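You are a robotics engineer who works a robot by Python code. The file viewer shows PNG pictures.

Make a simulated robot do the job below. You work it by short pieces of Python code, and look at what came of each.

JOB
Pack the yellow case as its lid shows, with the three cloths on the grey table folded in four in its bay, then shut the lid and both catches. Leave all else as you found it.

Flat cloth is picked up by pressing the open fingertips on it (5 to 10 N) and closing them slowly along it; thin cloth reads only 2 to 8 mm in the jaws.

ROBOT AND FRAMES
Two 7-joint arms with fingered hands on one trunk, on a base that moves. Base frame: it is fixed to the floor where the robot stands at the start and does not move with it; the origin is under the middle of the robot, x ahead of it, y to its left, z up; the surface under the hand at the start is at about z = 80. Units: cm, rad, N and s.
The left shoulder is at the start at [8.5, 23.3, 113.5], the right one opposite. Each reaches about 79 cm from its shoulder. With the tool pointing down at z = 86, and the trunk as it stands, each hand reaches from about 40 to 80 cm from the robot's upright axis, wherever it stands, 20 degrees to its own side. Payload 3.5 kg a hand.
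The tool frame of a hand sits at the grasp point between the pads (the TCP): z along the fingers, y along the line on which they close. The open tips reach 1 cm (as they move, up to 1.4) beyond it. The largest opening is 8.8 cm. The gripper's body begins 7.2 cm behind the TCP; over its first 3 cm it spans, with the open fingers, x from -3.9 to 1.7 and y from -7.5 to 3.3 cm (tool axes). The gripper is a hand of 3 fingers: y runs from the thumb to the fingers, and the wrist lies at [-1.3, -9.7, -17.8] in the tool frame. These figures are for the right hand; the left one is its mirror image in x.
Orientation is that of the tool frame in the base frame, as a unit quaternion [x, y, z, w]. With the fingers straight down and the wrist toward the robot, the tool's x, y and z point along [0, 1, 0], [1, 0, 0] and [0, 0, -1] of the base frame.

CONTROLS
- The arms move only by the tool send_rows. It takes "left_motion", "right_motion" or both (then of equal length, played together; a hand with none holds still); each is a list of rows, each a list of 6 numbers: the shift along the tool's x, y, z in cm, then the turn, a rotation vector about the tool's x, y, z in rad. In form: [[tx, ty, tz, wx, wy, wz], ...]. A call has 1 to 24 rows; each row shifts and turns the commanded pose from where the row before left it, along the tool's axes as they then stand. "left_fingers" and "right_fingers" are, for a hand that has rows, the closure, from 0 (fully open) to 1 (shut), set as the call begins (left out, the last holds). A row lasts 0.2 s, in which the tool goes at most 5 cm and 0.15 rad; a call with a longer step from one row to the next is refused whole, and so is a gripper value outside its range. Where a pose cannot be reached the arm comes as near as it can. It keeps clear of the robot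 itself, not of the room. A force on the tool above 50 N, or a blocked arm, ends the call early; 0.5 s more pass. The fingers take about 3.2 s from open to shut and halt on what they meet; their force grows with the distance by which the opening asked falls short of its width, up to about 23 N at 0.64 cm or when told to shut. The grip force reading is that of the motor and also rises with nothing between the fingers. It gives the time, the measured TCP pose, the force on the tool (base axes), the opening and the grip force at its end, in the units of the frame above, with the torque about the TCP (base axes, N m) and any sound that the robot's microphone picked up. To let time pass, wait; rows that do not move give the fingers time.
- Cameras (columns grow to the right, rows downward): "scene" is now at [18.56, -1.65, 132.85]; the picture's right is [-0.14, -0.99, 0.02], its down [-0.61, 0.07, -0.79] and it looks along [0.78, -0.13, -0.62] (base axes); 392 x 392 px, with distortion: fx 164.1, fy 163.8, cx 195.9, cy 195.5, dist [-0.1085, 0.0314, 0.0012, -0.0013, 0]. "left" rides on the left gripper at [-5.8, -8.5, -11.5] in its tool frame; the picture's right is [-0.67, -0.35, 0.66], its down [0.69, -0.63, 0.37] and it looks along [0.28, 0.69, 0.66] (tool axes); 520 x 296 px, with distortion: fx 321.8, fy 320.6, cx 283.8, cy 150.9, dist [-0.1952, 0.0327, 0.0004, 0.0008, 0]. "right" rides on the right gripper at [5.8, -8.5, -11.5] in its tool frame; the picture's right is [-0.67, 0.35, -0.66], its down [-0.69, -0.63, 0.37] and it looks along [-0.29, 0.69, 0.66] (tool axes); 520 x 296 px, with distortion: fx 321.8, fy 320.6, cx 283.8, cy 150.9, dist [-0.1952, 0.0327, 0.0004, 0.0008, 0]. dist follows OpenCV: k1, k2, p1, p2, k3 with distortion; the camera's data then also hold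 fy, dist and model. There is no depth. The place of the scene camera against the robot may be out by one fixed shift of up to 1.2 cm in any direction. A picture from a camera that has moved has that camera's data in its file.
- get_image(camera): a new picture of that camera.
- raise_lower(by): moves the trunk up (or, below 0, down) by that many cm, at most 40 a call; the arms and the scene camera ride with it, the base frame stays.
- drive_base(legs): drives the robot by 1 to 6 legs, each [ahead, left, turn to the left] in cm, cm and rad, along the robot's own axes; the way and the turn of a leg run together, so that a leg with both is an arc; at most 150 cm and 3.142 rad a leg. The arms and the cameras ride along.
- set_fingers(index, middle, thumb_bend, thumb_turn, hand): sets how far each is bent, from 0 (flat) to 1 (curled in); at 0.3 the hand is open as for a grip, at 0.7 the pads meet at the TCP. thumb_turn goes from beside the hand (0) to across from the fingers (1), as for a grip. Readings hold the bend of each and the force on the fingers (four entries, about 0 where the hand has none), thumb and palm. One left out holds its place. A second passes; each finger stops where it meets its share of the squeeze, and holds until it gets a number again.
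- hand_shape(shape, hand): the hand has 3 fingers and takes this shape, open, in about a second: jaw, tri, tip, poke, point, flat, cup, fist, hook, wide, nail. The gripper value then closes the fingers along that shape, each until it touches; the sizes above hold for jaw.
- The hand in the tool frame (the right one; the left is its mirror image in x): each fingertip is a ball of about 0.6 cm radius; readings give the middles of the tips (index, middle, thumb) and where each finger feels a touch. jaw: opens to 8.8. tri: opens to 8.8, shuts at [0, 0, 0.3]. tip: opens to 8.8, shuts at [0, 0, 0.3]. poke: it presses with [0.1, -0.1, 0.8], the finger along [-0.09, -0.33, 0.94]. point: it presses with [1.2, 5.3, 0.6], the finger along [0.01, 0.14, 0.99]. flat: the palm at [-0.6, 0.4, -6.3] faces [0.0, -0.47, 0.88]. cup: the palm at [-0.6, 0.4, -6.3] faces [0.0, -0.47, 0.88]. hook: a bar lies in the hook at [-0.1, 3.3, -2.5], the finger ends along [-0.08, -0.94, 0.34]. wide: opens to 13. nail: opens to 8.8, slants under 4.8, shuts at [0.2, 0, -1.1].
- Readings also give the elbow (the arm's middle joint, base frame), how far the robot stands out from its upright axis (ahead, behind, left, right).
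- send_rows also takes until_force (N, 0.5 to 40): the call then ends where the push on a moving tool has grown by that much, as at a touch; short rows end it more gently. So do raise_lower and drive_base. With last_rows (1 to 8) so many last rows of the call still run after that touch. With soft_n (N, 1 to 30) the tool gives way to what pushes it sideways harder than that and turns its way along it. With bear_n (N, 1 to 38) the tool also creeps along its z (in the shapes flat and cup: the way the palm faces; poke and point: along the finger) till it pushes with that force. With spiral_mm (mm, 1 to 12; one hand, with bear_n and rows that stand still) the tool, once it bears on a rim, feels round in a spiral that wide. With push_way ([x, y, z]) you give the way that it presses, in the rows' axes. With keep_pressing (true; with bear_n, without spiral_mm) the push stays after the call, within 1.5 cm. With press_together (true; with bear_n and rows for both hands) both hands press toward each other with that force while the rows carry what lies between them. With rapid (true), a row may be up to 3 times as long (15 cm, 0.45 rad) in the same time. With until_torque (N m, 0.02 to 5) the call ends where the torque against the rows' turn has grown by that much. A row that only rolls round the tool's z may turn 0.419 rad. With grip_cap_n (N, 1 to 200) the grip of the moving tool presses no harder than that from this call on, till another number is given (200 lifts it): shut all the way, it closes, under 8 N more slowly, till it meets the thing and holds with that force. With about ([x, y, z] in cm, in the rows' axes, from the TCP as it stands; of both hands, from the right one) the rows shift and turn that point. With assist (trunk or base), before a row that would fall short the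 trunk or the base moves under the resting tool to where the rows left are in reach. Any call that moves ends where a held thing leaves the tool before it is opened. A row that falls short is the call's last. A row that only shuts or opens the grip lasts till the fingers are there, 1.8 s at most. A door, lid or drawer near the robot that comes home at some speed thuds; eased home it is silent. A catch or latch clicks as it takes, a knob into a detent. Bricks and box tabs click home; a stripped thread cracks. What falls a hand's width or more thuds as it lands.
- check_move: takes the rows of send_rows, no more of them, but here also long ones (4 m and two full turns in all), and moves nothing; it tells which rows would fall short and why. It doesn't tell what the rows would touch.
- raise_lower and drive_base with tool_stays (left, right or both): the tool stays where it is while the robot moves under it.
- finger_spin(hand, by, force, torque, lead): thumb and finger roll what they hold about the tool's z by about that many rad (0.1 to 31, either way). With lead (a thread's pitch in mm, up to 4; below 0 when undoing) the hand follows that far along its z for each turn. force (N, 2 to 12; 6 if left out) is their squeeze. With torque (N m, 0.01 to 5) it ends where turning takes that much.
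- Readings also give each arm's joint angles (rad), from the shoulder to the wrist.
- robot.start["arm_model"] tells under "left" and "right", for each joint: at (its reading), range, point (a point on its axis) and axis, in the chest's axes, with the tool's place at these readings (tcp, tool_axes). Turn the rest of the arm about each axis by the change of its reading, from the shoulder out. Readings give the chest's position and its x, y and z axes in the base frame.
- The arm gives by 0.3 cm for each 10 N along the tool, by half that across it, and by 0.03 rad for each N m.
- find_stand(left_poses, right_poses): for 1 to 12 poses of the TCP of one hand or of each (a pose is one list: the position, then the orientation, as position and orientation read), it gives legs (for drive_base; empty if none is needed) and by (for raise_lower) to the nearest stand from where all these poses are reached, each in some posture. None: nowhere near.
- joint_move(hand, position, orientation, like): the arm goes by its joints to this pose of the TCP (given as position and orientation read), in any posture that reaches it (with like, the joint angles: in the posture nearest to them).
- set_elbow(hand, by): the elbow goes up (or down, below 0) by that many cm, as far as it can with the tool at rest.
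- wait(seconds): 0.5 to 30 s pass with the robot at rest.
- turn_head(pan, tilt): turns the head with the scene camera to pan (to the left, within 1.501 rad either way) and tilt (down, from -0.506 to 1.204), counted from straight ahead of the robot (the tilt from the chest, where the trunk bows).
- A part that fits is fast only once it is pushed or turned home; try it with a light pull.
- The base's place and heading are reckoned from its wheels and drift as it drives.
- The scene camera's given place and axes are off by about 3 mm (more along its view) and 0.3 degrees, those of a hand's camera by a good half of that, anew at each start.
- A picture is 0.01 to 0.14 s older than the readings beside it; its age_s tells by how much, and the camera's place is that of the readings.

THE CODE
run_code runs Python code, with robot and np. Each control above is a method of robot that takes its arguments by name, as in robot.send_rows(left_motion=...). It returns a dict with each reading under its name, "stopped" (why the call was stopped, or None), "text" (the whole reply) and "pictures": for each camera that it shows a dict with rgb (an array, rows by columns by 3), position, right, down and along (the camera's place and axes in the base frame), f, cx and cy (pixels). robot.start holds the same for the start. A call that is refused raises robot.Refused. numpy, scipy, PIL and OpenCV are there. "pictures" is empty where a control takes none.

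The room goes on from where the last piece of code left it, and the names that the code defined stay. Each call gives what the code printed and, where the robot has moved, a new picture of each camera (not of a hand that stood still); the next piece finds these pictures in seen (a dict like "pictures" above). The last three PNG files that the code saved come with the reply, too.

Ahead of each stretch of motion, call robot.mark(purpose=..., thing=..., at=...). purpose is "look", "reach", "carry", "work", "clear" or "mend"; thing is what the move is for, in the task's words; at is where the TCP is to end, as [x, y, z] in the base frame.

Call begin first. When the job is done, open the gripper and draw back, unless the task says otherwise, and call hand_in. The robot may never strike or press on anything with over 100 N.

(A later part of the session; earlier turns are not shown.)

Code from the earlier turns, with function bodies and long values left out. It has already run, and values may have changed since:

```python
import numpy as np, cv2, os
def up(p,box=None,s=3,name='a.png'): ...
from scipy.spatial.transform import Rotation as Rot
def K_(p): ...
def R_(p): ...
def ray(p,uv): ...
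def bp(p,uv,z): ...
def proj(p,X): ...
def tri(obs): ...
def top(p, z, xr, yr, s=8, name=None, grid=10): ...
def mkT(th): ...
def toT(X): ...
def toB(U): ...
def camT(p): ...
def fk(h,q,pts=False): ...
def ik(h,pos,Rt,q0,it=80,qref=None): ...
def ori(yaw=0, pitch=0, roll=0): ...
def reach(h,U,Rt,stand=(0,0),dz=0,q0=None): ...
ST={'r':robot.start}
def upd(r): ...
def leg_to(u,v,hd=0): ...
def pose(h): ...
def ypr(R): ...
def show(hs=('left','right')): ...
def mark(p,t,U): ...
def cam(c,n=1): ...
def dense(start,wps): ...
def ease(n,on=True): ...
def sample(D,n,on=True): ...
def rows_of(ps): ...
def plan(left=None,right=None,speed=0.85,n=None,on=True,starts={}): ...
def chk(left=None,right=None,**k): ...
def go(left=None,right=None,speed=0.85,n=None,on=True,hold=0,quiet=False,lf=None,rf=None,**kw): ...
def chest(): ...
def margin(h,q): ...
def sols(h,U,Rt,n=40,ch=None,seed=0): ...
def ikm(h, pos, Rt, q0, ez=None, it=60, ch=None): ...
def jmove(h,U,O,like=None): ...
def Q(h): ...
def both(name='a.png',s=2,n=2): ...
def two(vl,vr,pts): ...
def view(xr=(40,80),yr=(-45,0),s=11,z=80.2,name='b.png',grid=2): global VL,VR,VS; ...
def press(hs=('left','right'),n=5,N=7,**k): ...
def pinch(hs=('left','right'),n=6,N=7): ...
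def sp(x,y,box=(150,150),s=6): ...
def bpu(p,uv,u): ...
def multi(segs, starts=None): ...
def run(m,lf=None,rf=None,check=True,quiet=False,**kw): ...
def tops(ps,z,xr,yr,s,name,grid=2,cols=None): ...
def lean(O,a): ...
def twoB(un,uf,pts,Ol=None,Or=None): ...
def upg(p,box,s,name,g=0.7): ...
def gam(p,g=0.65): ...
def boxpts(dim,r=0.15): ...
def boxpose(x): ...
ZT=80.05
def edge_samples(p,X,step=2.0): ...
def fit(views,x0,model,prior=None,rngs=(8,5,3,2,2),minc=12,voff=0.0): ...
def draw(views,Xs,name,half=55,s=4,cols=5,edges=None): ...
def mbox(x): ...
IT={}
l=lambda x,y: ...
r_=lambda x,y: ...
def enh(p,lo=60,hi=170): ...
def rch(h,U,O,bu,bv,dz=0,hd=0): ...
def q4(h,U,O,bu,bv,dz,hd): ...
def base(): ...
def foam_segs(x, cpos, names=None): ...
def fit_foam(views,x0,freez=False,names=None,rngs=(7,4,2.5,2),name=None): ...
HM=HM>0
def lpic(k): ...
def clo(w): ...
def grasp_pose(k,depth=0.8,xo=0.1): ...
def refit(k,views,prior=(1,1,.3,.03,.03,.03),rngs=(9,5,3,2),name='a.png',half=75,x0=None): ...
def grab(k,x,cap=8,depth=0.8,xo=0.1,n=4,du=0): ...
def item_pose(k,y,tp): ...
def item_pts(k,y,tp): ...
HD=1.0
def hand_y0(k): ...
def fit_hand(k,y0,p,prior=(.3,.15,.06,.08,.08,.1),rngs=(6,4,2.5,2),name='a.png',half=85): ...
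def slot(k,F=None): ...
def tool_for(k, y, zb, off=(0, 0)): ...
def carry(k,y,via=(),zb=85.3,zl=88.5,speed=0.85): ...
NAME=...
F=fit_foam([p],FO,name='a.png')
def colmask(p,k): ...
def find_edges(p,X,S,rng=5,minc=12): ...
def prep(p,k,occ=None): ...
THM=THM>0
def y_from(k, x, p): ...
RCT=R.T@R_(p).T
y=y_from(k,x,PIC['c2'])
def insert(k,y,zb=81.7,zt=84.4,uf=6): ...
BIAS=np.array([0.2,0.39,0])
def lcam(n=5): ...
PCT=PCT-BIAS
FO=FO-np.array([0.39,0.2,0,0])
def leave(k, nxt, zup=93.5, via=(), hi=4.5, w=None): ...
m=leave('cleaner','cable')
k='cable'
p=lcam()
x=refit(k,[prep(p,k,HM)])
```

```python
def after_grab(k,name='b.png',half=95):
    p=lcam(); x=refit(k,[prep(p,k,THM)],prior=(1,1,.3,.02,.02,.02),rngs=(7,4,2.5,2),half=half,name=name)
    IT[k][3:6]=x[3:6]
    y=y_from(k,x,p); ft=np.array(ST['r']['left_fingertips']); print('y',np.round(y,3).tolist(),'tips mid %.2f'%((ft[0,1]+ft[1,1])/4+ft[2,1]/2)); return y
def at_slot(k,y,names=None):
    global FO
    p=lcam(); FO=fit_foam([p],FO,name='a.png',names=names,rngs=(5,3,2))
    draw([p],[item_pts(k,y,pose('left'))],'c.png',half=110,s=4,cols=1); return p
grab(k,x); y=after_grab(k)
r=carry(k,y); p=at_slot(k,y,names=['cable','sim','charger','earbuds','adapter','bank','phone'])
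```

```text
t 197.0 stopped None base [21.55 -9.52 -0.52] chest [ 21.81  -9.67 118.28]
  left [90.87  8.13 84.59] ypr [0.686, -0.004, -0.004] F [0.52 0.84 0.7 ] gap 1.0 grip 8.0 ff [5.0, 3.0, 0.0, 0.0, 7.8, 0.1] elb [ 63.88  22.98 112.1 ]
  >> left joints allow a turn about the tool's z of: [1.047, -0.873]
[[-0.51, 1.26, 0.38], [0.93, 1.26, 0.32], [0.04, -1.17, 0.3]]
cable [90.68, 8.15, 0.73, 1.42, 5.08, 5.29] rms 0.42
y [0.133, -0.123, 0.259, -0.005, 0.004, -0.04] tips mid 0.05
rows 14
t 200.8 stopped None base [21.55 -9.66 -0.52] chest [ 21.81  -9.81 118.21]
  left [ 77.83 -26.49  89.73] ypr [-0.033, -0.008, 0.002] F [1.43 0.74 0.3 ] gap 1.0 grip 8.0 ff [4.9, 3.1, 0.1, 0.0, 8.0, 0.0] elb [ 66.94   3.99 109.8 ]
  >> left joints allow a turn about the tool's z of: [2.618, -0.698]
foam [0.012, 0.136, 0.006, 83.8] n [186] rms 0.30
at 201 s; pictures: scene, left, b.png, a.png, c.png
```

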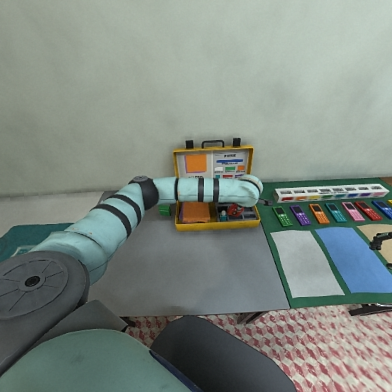

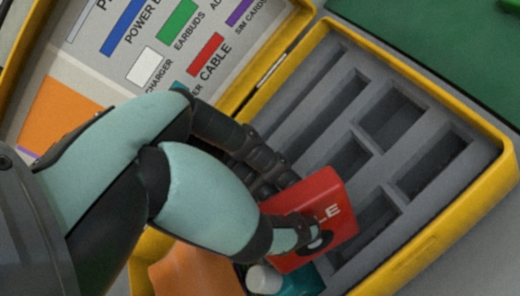

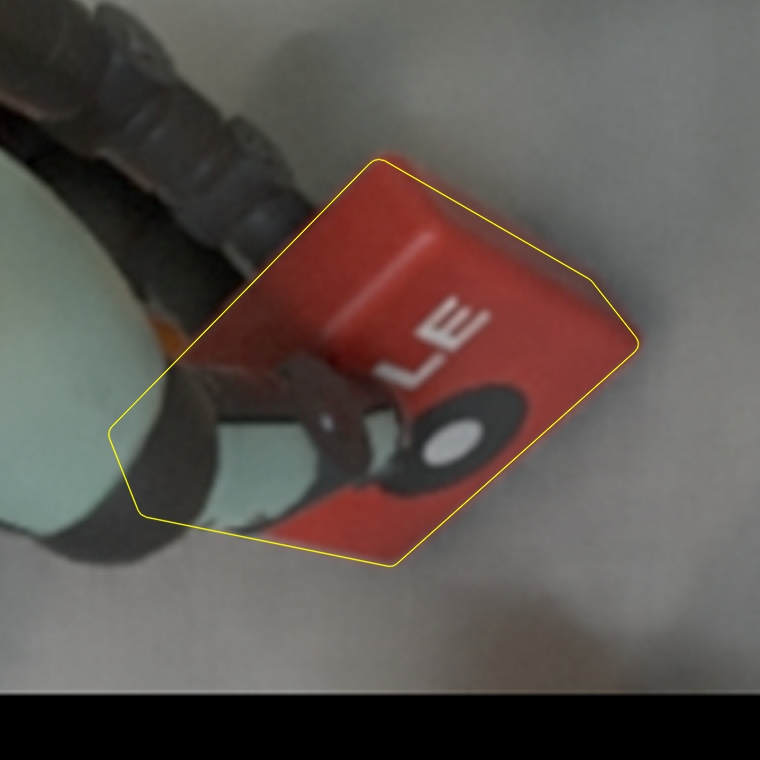

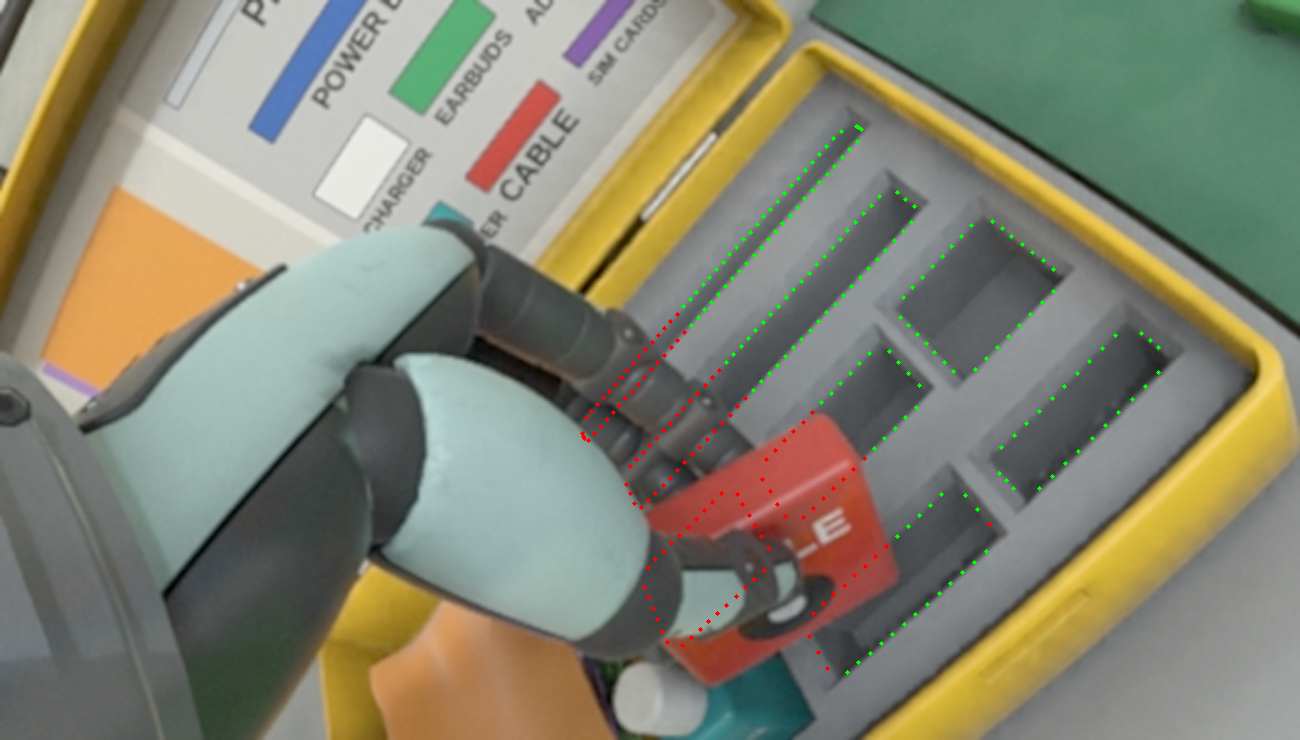

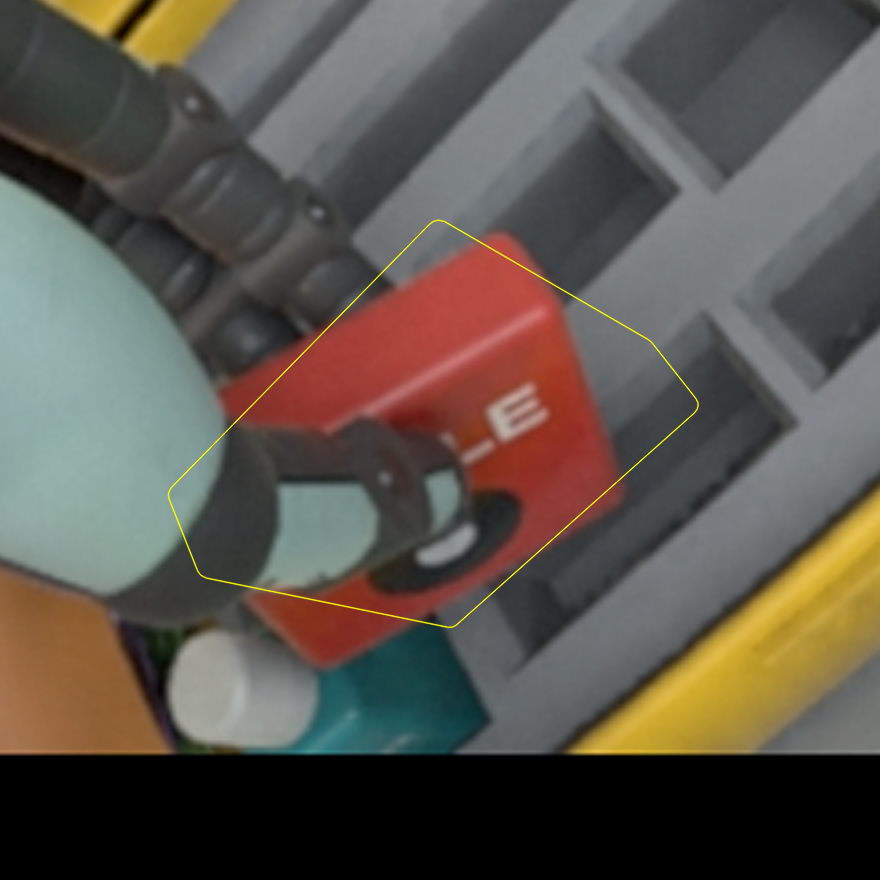

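```python
def fit_hand(k,y0,p,prior=(.3,.03,.3,.02,.3,.02),rngs=(9,6,4,2.5,2),name='c.png',half=110):
    tp=pose('left'); q=prep(p,k,THM)
    y,Xs,e=fit([q],np.array(y0),lambda y:item_pts(k,y,tp),prior=list(prior),rngs=rngs)
    print(k,'in hand',np.round(y,3).tolist(),'rms %.2f'%e)
    draw([q],Xs,name,half=half,s=4,cols=1); return y
y0=y.copy(); y0[4]=0.35; y0[1]=0.0; y0[5]=0
y1=fit_hand(k,y0,p)
X=item_pts(k,y1,pose('left')); print(X.min(0),X.max(0), X[X[:,2].argmin()],X[X[:,1].argmax()])
up(p,(220,200,380,296),7,'b.png')
```

```text
cable in hand [0.016, -0.006, 0.259, 0.025, 0.425, -0.016] rms 0.25
[ 76.97 -29.16  84.55] [ 78.61 -22.42  91.4 ] [ 78.24 -26.94  84.55] [ 77.23 -22.42  86.71]
at 201 s; pictures: c.png, b.png
```

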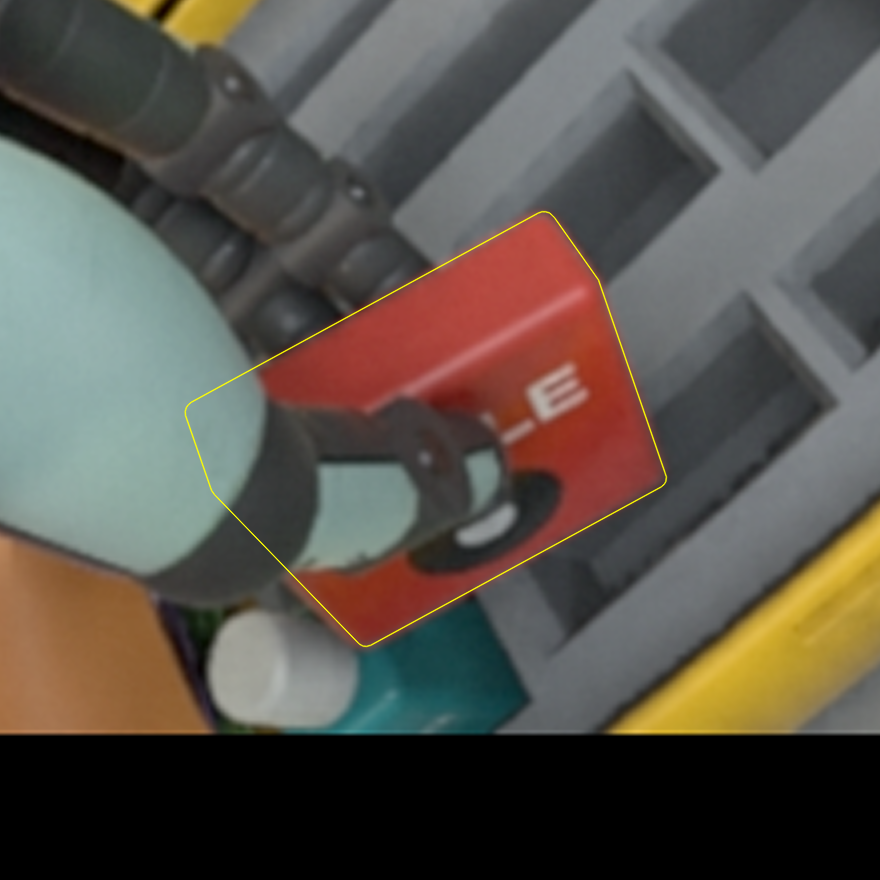

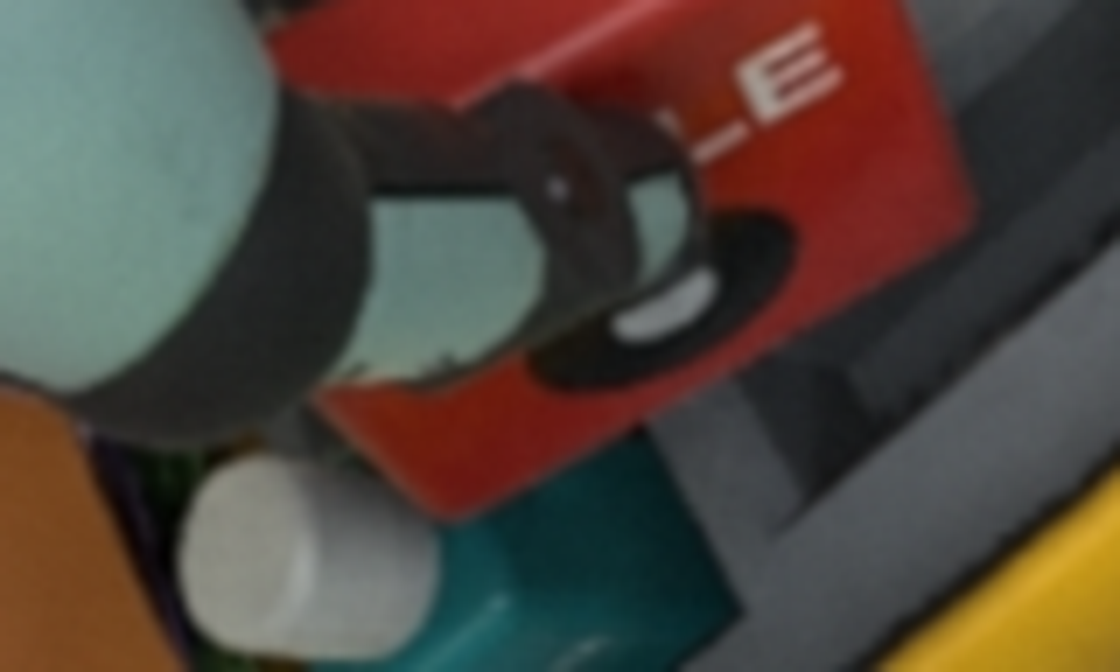

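```python
y=y1.copy(); y[3]=0.01; y[5]=-0.02
U,O=tool_for(k,y,85.2); P,R=pose('left'); mark('mend','cable',U)
Om=(Rot.from_matrix(R)*Rot.from_rotvec(0.5*Rot.from_matrix(R.T@O).as_rotvec())).as_matrix()
run(plan(left=[((P+U)/2+[0,-.3,0.9],Om),(U,O)],n=6))
p=lcam(); FO=fit_foam([p],FO,name='a.png',names=['cable','sim','charger','earbuds','adapter','bank','phone'],rngs=(5,3,2))
y2=fit_hand(k,y,p,prior=(.3,.05,.1,.04,.1,.04),rngs=(5,3,2))
```

```text
rows 6
t 202.5 stopped None base [21.53 -9.62 -0.52] chest [ 21.79  -9.77 118.21]
  left [ 77.62 -26.37  89.78] ypr [-0.014, 0.016, -0.43] F [1.54 0.93 1.1 ] gap 1.0 grip 7.6 ff [4.9, 3.0, 0.0, 0.0, 7.8, 0.0] elb [ 66.05  11.14 107.1 ]
  >> left joints allow a turn about the tool's z of: [6.283, -0.698]
foam [0.006, 0.244, 0.006, 83.8] n [138] rms 0.34
cable in hand [0.035, -0.006, 0.256, 0.029, 0.437, -0.023] rms 0.17
at 202 s; pictures: scene, left, a.png, c.png
```

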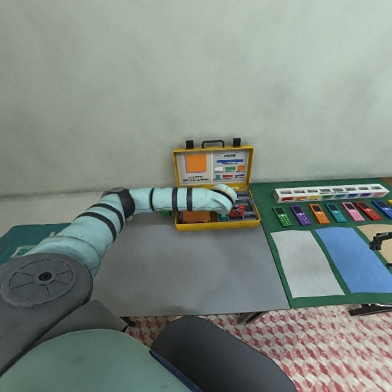

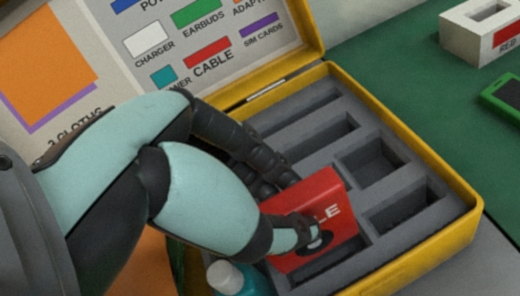

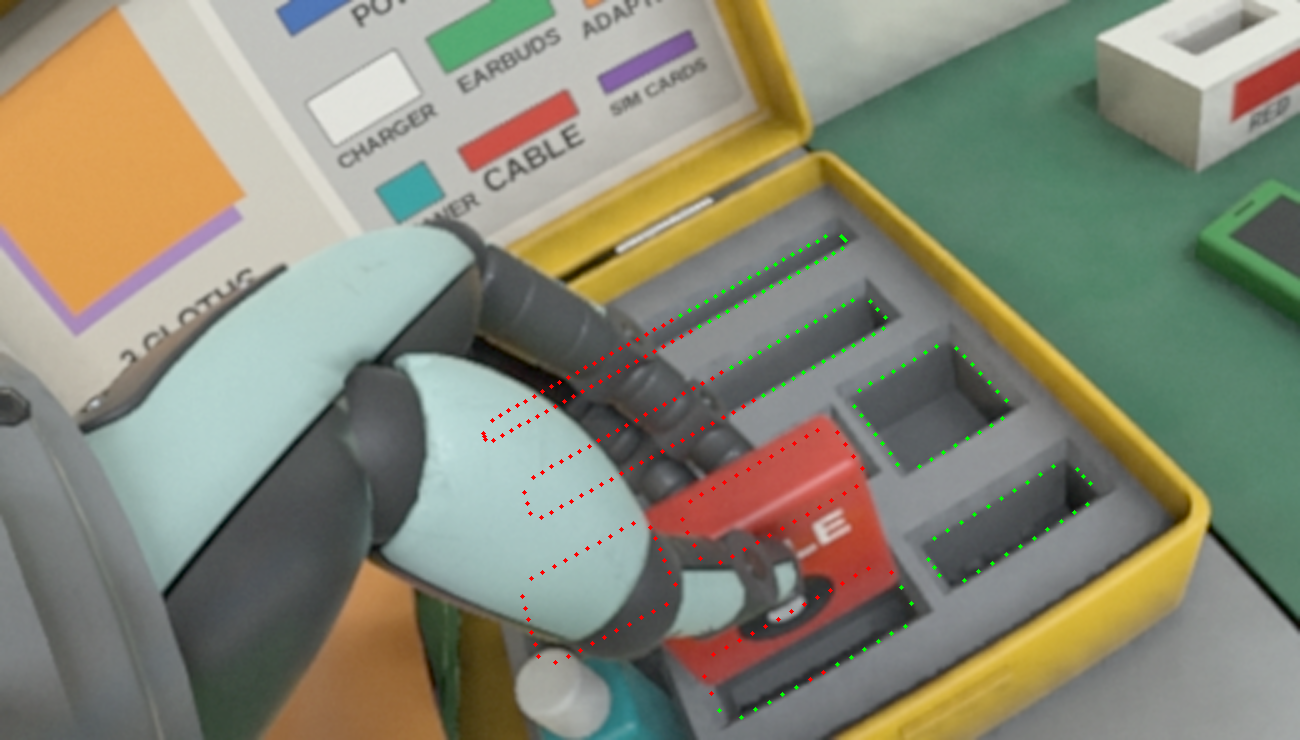

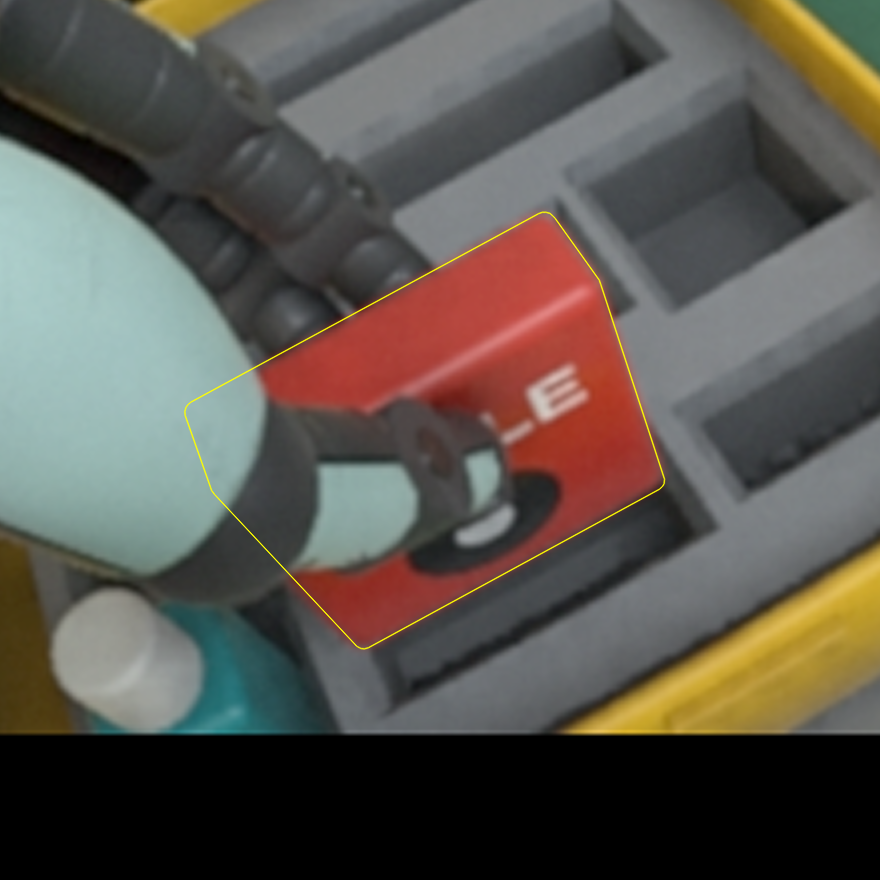

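```python
y=y2; insert(k,y,zb=81.6)
p=lcam(); up(p,(200,60,520,296),3.5,'b.png'); y3=fit_hand(k,y,p,prior=(.3,.05,.1,.04,.1,.04),rngs=(5,3,2))
```

```text
rows 9
t 204.7 stopped None base [21.51 -9.6  -0.52] chest [ 21.77  -9.75 118.31]
  left [ 77.61 -26.22  86.06] ypr [-0.006, 0.033, -0.433] F [1.43 1.1  1.4 ] gap 1.24 grip 8.1 ff [4.8, 2.6, 0.0, 0.0, 7.4, 0.1] elb [ 65.24  11.07 105.4 ]
  >> left joints allow a turn about the tool's z of: [6.109, -1.396]
target [ 77.64 -26.28  86.14] item bottom z 81.52
cable in hand [0.018, 0.001, 0.23, 0.046, 0.368, 0.03] rms 0.27
at 205 s; pictures: scene, left, b.png, c.png
```

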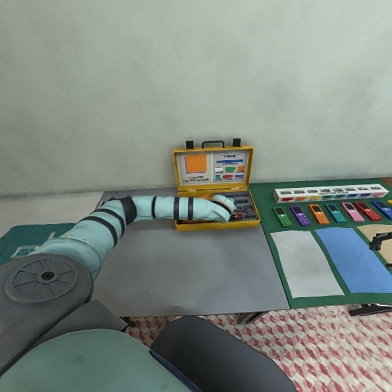

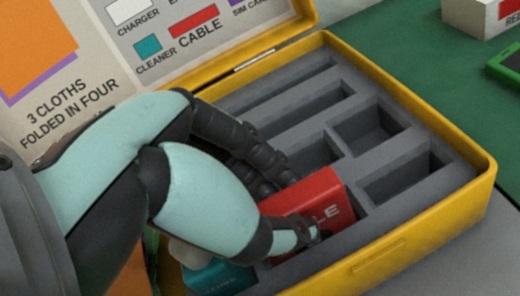

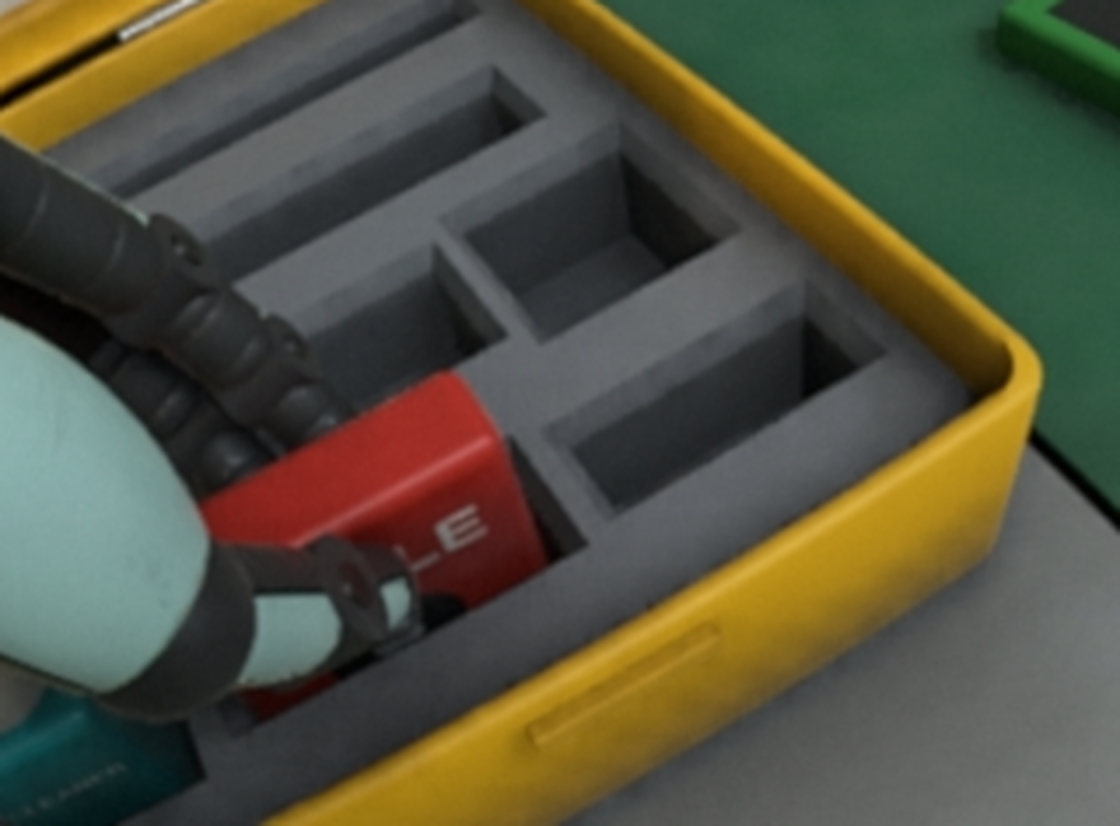

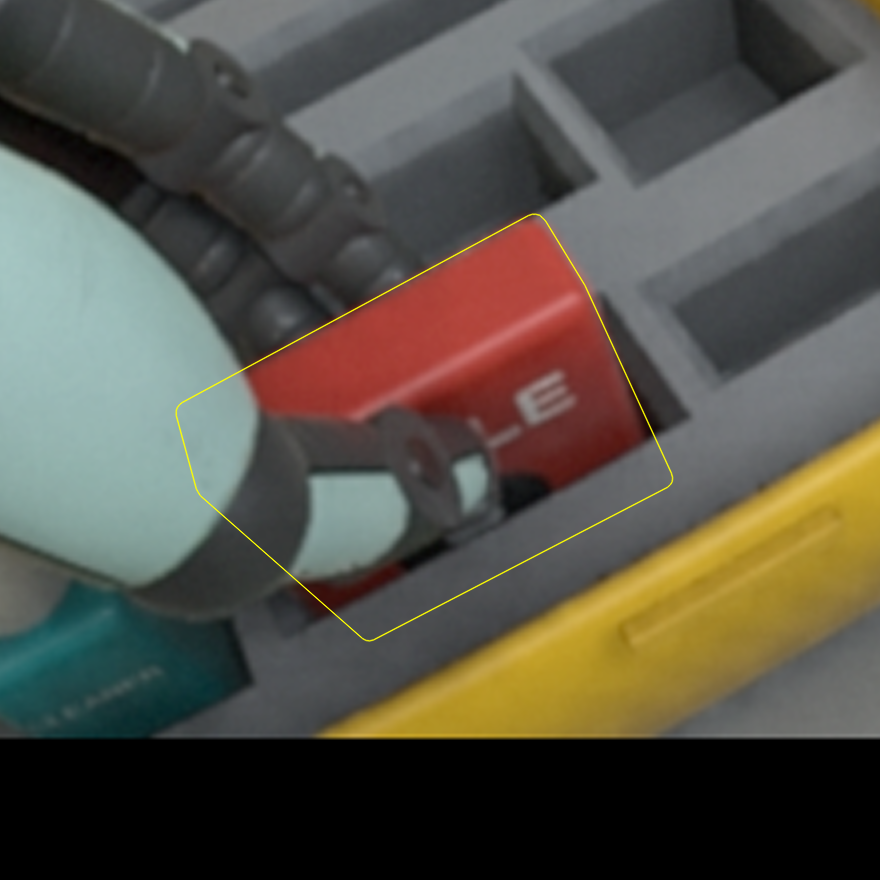

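```python
def carry(k,y,via=(),zb=85.3,zl=89.5,speed=0.85,z0=None):
    P,R=pose('left'); U,O=tool_for(k,y,zb); up_=zl-(ZT if z0 is None else z0)
    mark('carry',NAME[k],U)
    W=[(P+[0,0,up_*0.65],R),(P+(U-P)*[.1,.1,0]+[0,0,up_],R)]+list(via)+[(np.r_[(U+(P-U)*.1)[:2],P[2]+up_+0.3],O),(np.r_[U[:2],P[2]+up_-0.7],O)]
    m=multi([dict(left=W,speed=speed),dict(left=[(U,O)],n=3)])
    return run(m)
m=leave('cable','sim'); r=run(m,lf=clo(2.7)); print(Q('left'))
k='sim'; p=lcam(); x=refit(k,[prep(p,k,HM)])
```

```text
rows 21
t 210.8 stopped None base [21.53 -9.42 -0.52] chest [ 21.79  -9.57 118.31]
  left [94.16 28.58 89.29] ypr [-0.486, 0.001, -0.002] F [ 0.47 -0.16  0.6 ] gap 2.59 grip 0.0 ff [0.0, 0.0, 0.0, 0.1, 0.0, 0.0] elb [ 58.85  30.33 116.1 ]
  >> left joints allow a turn about the tool's z of: [0.349, -0.349]
[ 0.53  1.51 -0.82  0.88  2.53 -0.83 -0.6 ]
sim [93.72, 28.7, -0.41, 0.94, 4.32, 5.6] rms 0.16
at 211 s; pictures: scene, left, a.png
```

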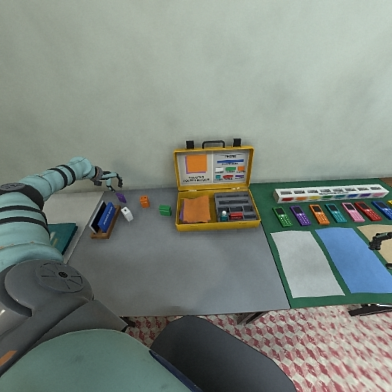

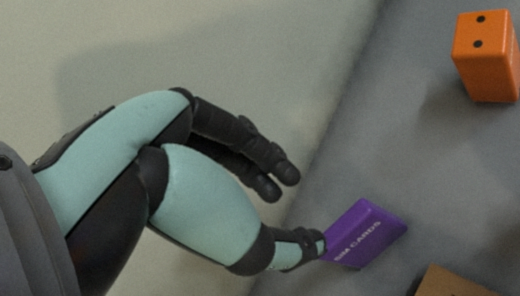

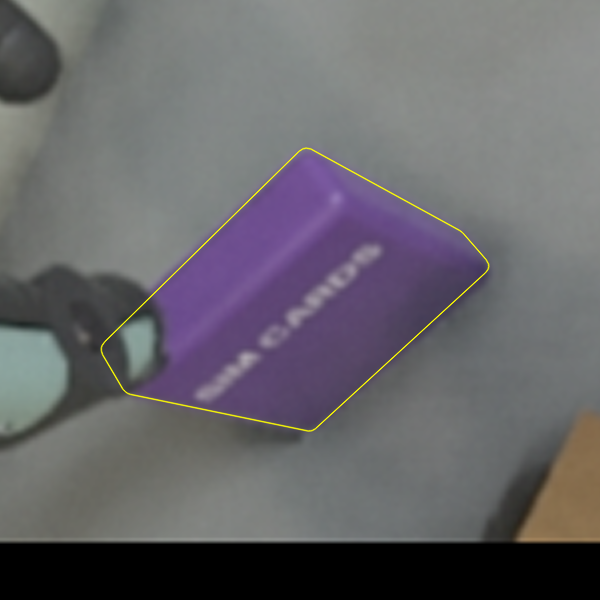

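```python
grab(k,x); y=after_grab(k)
r=carry(k,y)
if r is not None: p=at_slot(k,y,names=['sim','charger','earbuds','adapter','bank','phone']); print(Q('left'))
```

```text
t 213.9 stopped None base [21.52 -9.41 -0.52] chest [ 21.78  -9.56 118.31]
  left [93.7  28.63 84.9 ] ypr [-0.41, 0.004, -0.001] F [0.83 0.56 1.2 ] gap 0.84 grip 8.1 ff [5.3, 1.9, 0.0, 0.0, 7.2, 0.0] elb [ 58.75  30.13 114.  ]
  >> left joints allow a turn about the tool's z of: [0.349, -0.175]
[[-0.43, 0.85, 0.27], [0.98, 1.18, 0.29], [0.01, -1.02, 0.19]]
sim [93.78, 28.79, -0.38, 0.96, 4.32, 5.62] rms 0.42
y [0.174, -0.011, 0.224, 0.002, 0.002, -0.033] tips mid -0.00
rows 23
t 219.5 stopped None base [21.52 -9.67 -0.52] chest [ 21.78  -9.82 118.32]
  left [ 77.55 -32.63  89.89] ypr [-0.03, 0.002, -0.001] F [1.21 1.07 1.6 ] gap 0.78 grip 8.3 ff [4.6, 3.1, 0.1, 0.0, 7.6, 0.0] elb [ 65.54  -2.29 110.9 ]
  >> left joints allow a turn about the tool's z of: [2.269, -0.873]
foam [0.039, 0.061, -0.004, 83.8] n [66] rms 0.37
[ 1.32  0.48 -1.21  1.32  1.22 -1.82  2.19]
at 219 s; pictures: scene, left, b.png, a.png, c.png
```

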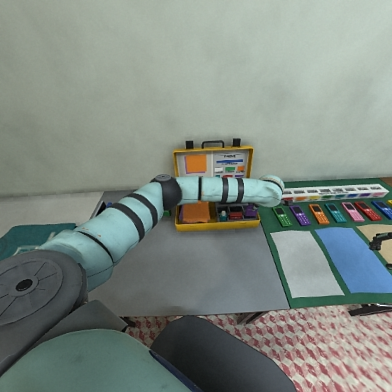

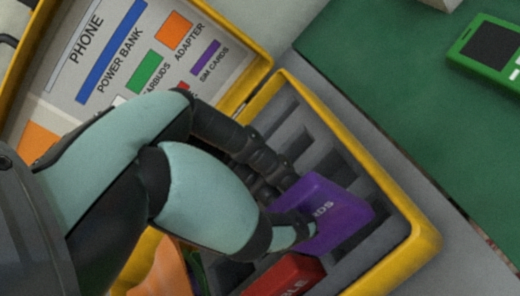

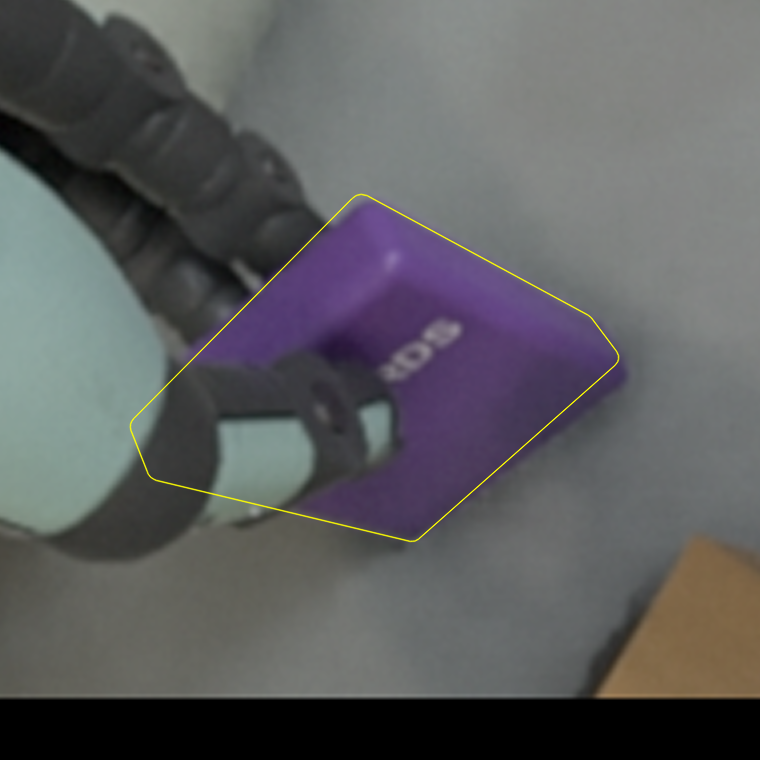

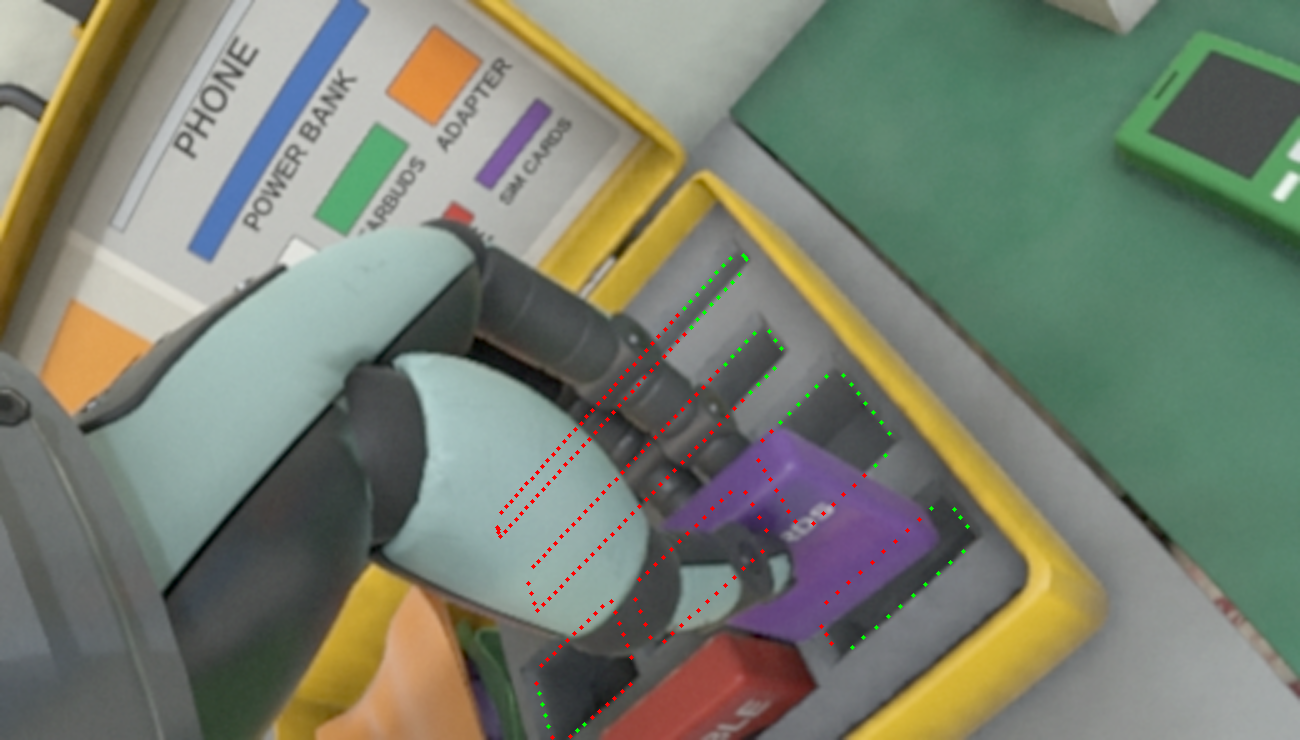

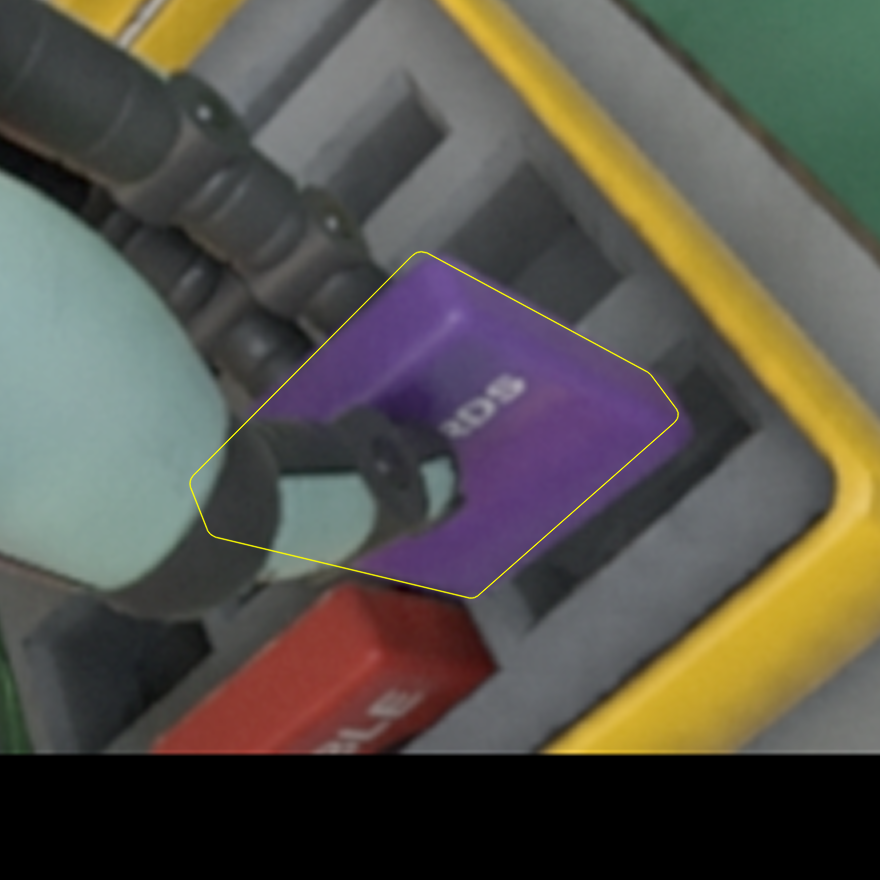

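```python
print(ST['r']['left_fingertips'])
y0=y.copy(); y0[5]=0.05
y=fit_hand(k,y0,p,prior=(.3,.05,.05,.05,.05,.15),rngs=(8,6,4,3,2))
FO=np.array([0.02,0.10,0.004,83.8])
```

```text
[[-0.51, 0.94, 0.43], [0.95, 1.03, 0.32], [0.01, -1.02, 0.19]]
sim in hand [0.042, -0.002, 0.213, 0.067, 0.003, 0.054] rms 0.20
at 219 s; pictures: c.png
```

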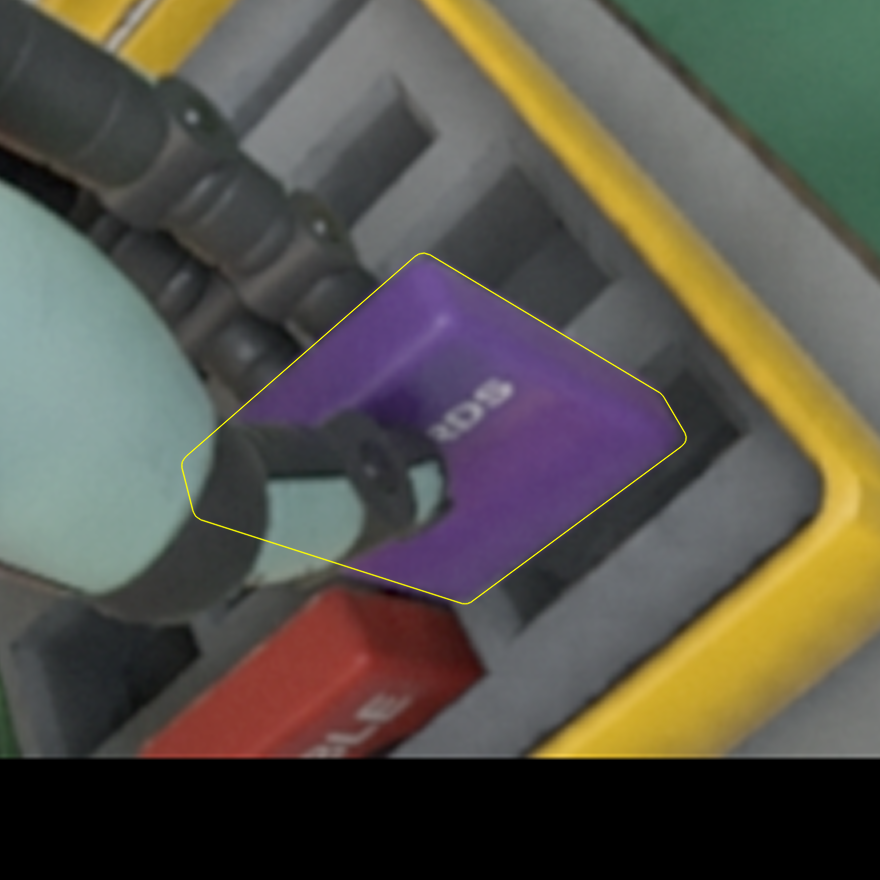

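```python
insert(k,y,zb=81.5)
p=lcam(); up(p,(200,60,520,296),3.5,'b.png')
```

```text
rows 9
t 221.7 stopped None base [21.51 -9.68 -0.52] chest [ 21.77  -9.82 118.32]
  left [ 77.66 -32.64  86.37] ypr [0.056, 0.066, -0.001] F [-0.45  0.66  0.4 ] gap 0.78 grip 7.8 ff [4.6, 2.4, 0.0, 0.0, 7.1, 0.0] elb [ 64.37  -3.58 109.  ]
  >> left joints allow a turn about the tool's z of: [2.269, -0.873]
target [ 77.7  -32.65  86.34] item bottom z 81.53
at 222 s; pictures: scene, left, b.png
```

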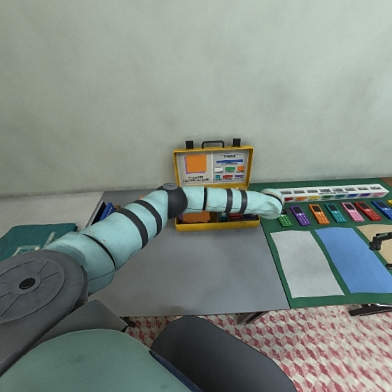

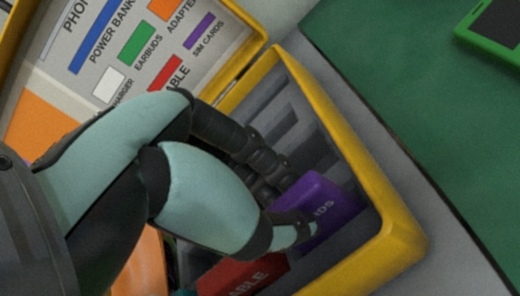

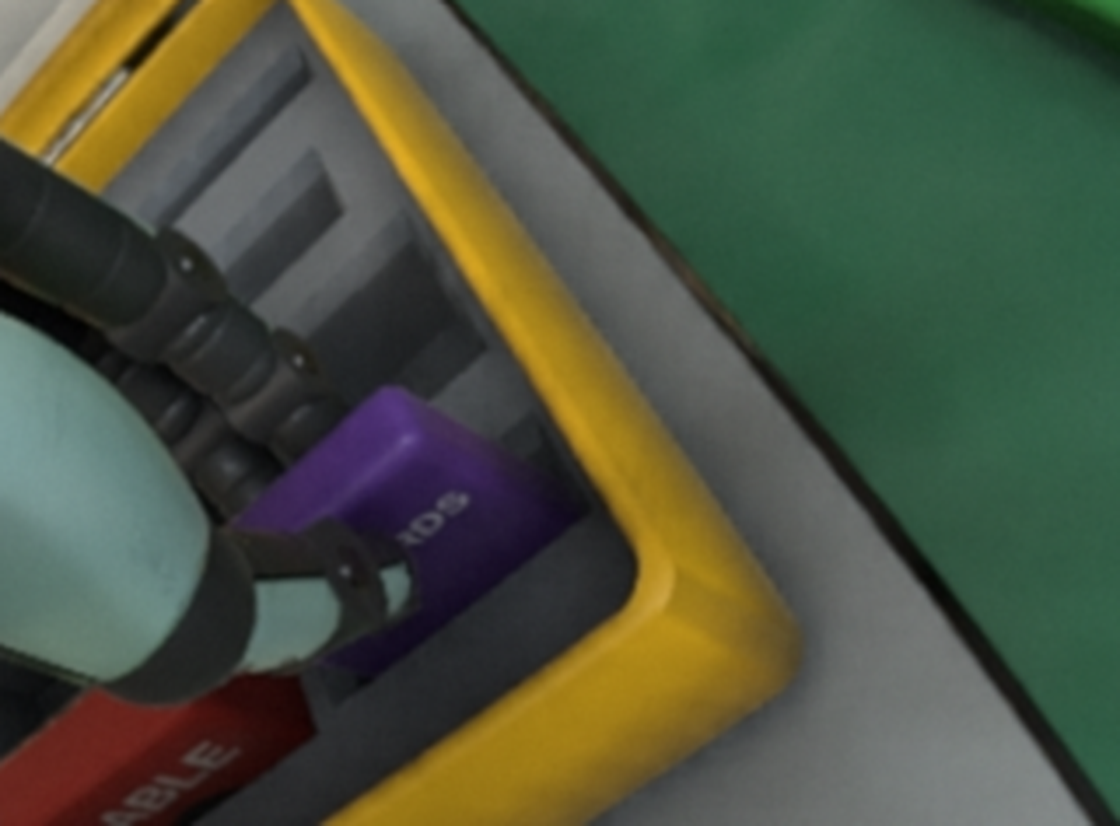

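```python
m=leave('sim','charger'); r=run(m,lf=clo(4.6)); print(Q('left'))
k='charger'; p=lcam(); x=refit(k,[prep(p,k,HM)],half=85)
```

```text
rows 21
t 228.7 stopped None base [21.45 -9.4  -0.52] chest [ 21.71  -9.55 118.33]
  left [82.61 22.2  89.42] ypr [-0.787, 0.002, 0.004] F [0.86 0.34 1.2 ] gap 4.4 grip 0.2 ff [0.0, 0.1, 0.0, 0.0, 0.0, 0.0] elb [ 48.17  35.14 106.8 ]
  >> left joints allow a turn about the tool's z of: [3.84, -2.094]
[-0.2   1.15  0.4   1.54  1.87 -1.26 -0.24]
charger [82.57, 22.25, -0.83, 2.79, 4.12, 5.77] rms 0.25
at 229 s; pictures: scene, left, a.png
```

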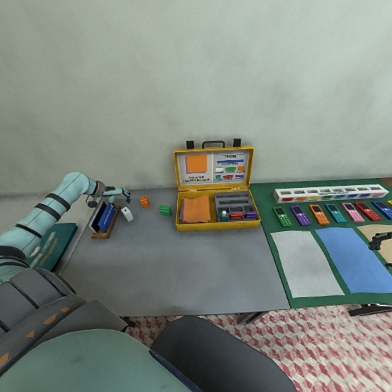

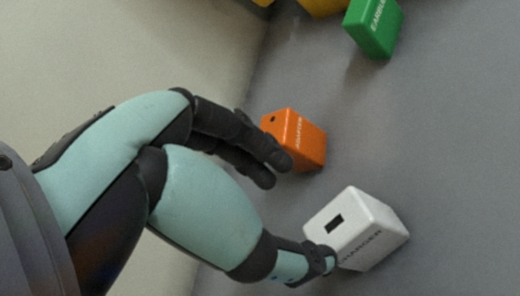

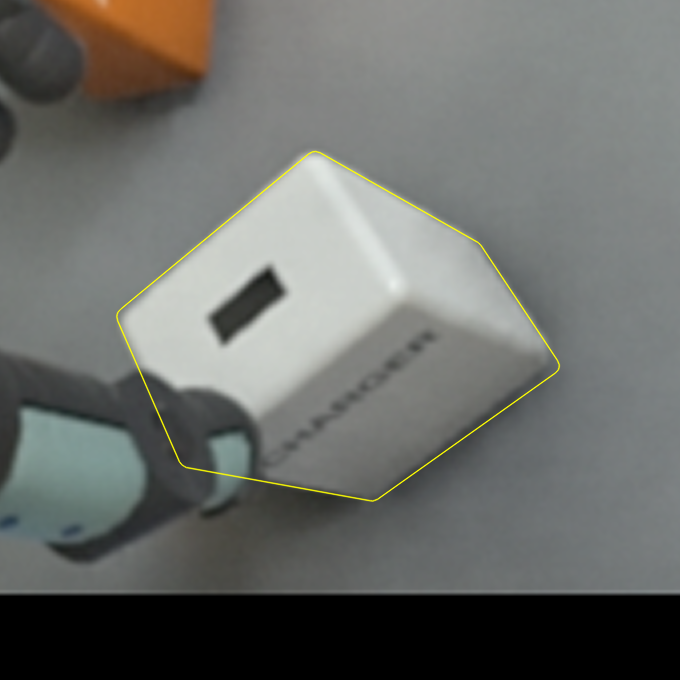

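```python
grab(k,x,cap=9,xo=0.3); y=after_grab(k,half=105)
r=carry(k,y)
if r is not None: p=at_slot(k,y,names=['charger','earbuds','adapter','bank','phone']); print(Q('left'),ST['r']['left_fingertips'])
```

```text
t 231.8 stopped None base [21.46 -9.41 -0.52] chest [ 21.72  -9.56 118.33]
  left [82.33 22.02 85.05] ypr [-0.837, -0.004, -0.006] F [1.01 1.18 0.  ] gap 2.27 grip 9.1 ff [6.5, 2.9, 0.0, 0.0, 9.2, 0.0] elb [ 48.3   33.89 104.5 ]
  >> left joints allow a turn about the tool's z of: [3.665, -3.491]
[[-0.53, 1.78, 0.37], [1.03, 1.79, 0.33], [-0.02, -1.84, 0.32]]
charger [82.59, 22.45, -0.85, 2.79, 4.12, 5.76] rms 0.28
y [0.471, -0.168, 0.236, -0.007, 0.007, 0.018] tips mid -0.03
rows 19
t 236.6 stopped None base [21.54 -9.63 -0.52] chest [ 21.8   -9.78 118.27]
  left [ 82.4  -22.18  90.46] ypr [0.021, -0.001, -0.011] F [-0.4   0.58  0.  ] gap 2.21 grip 8.6 ff [6.7, 2.4, 0.0, 0.0, 8.9, 0.0] elb [ 64.69   6.57 104.1 ]
  >> left joints allow a turn about the tool's z of: [2.443, -1.396]
foam [0.03, 0.117, 0.007, 83.8] n [209] rms 0.35
[ 0.96  0.62 -0.74  1.55  1.04 -1.99  1.98] [[-0.52, 1.69, 0.27], [0.88, 1.84, 0.26], [-0.02, -1.94, 0.28]]
at 237 s; pictures: scene, left, b.png, a.png, c.png
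```

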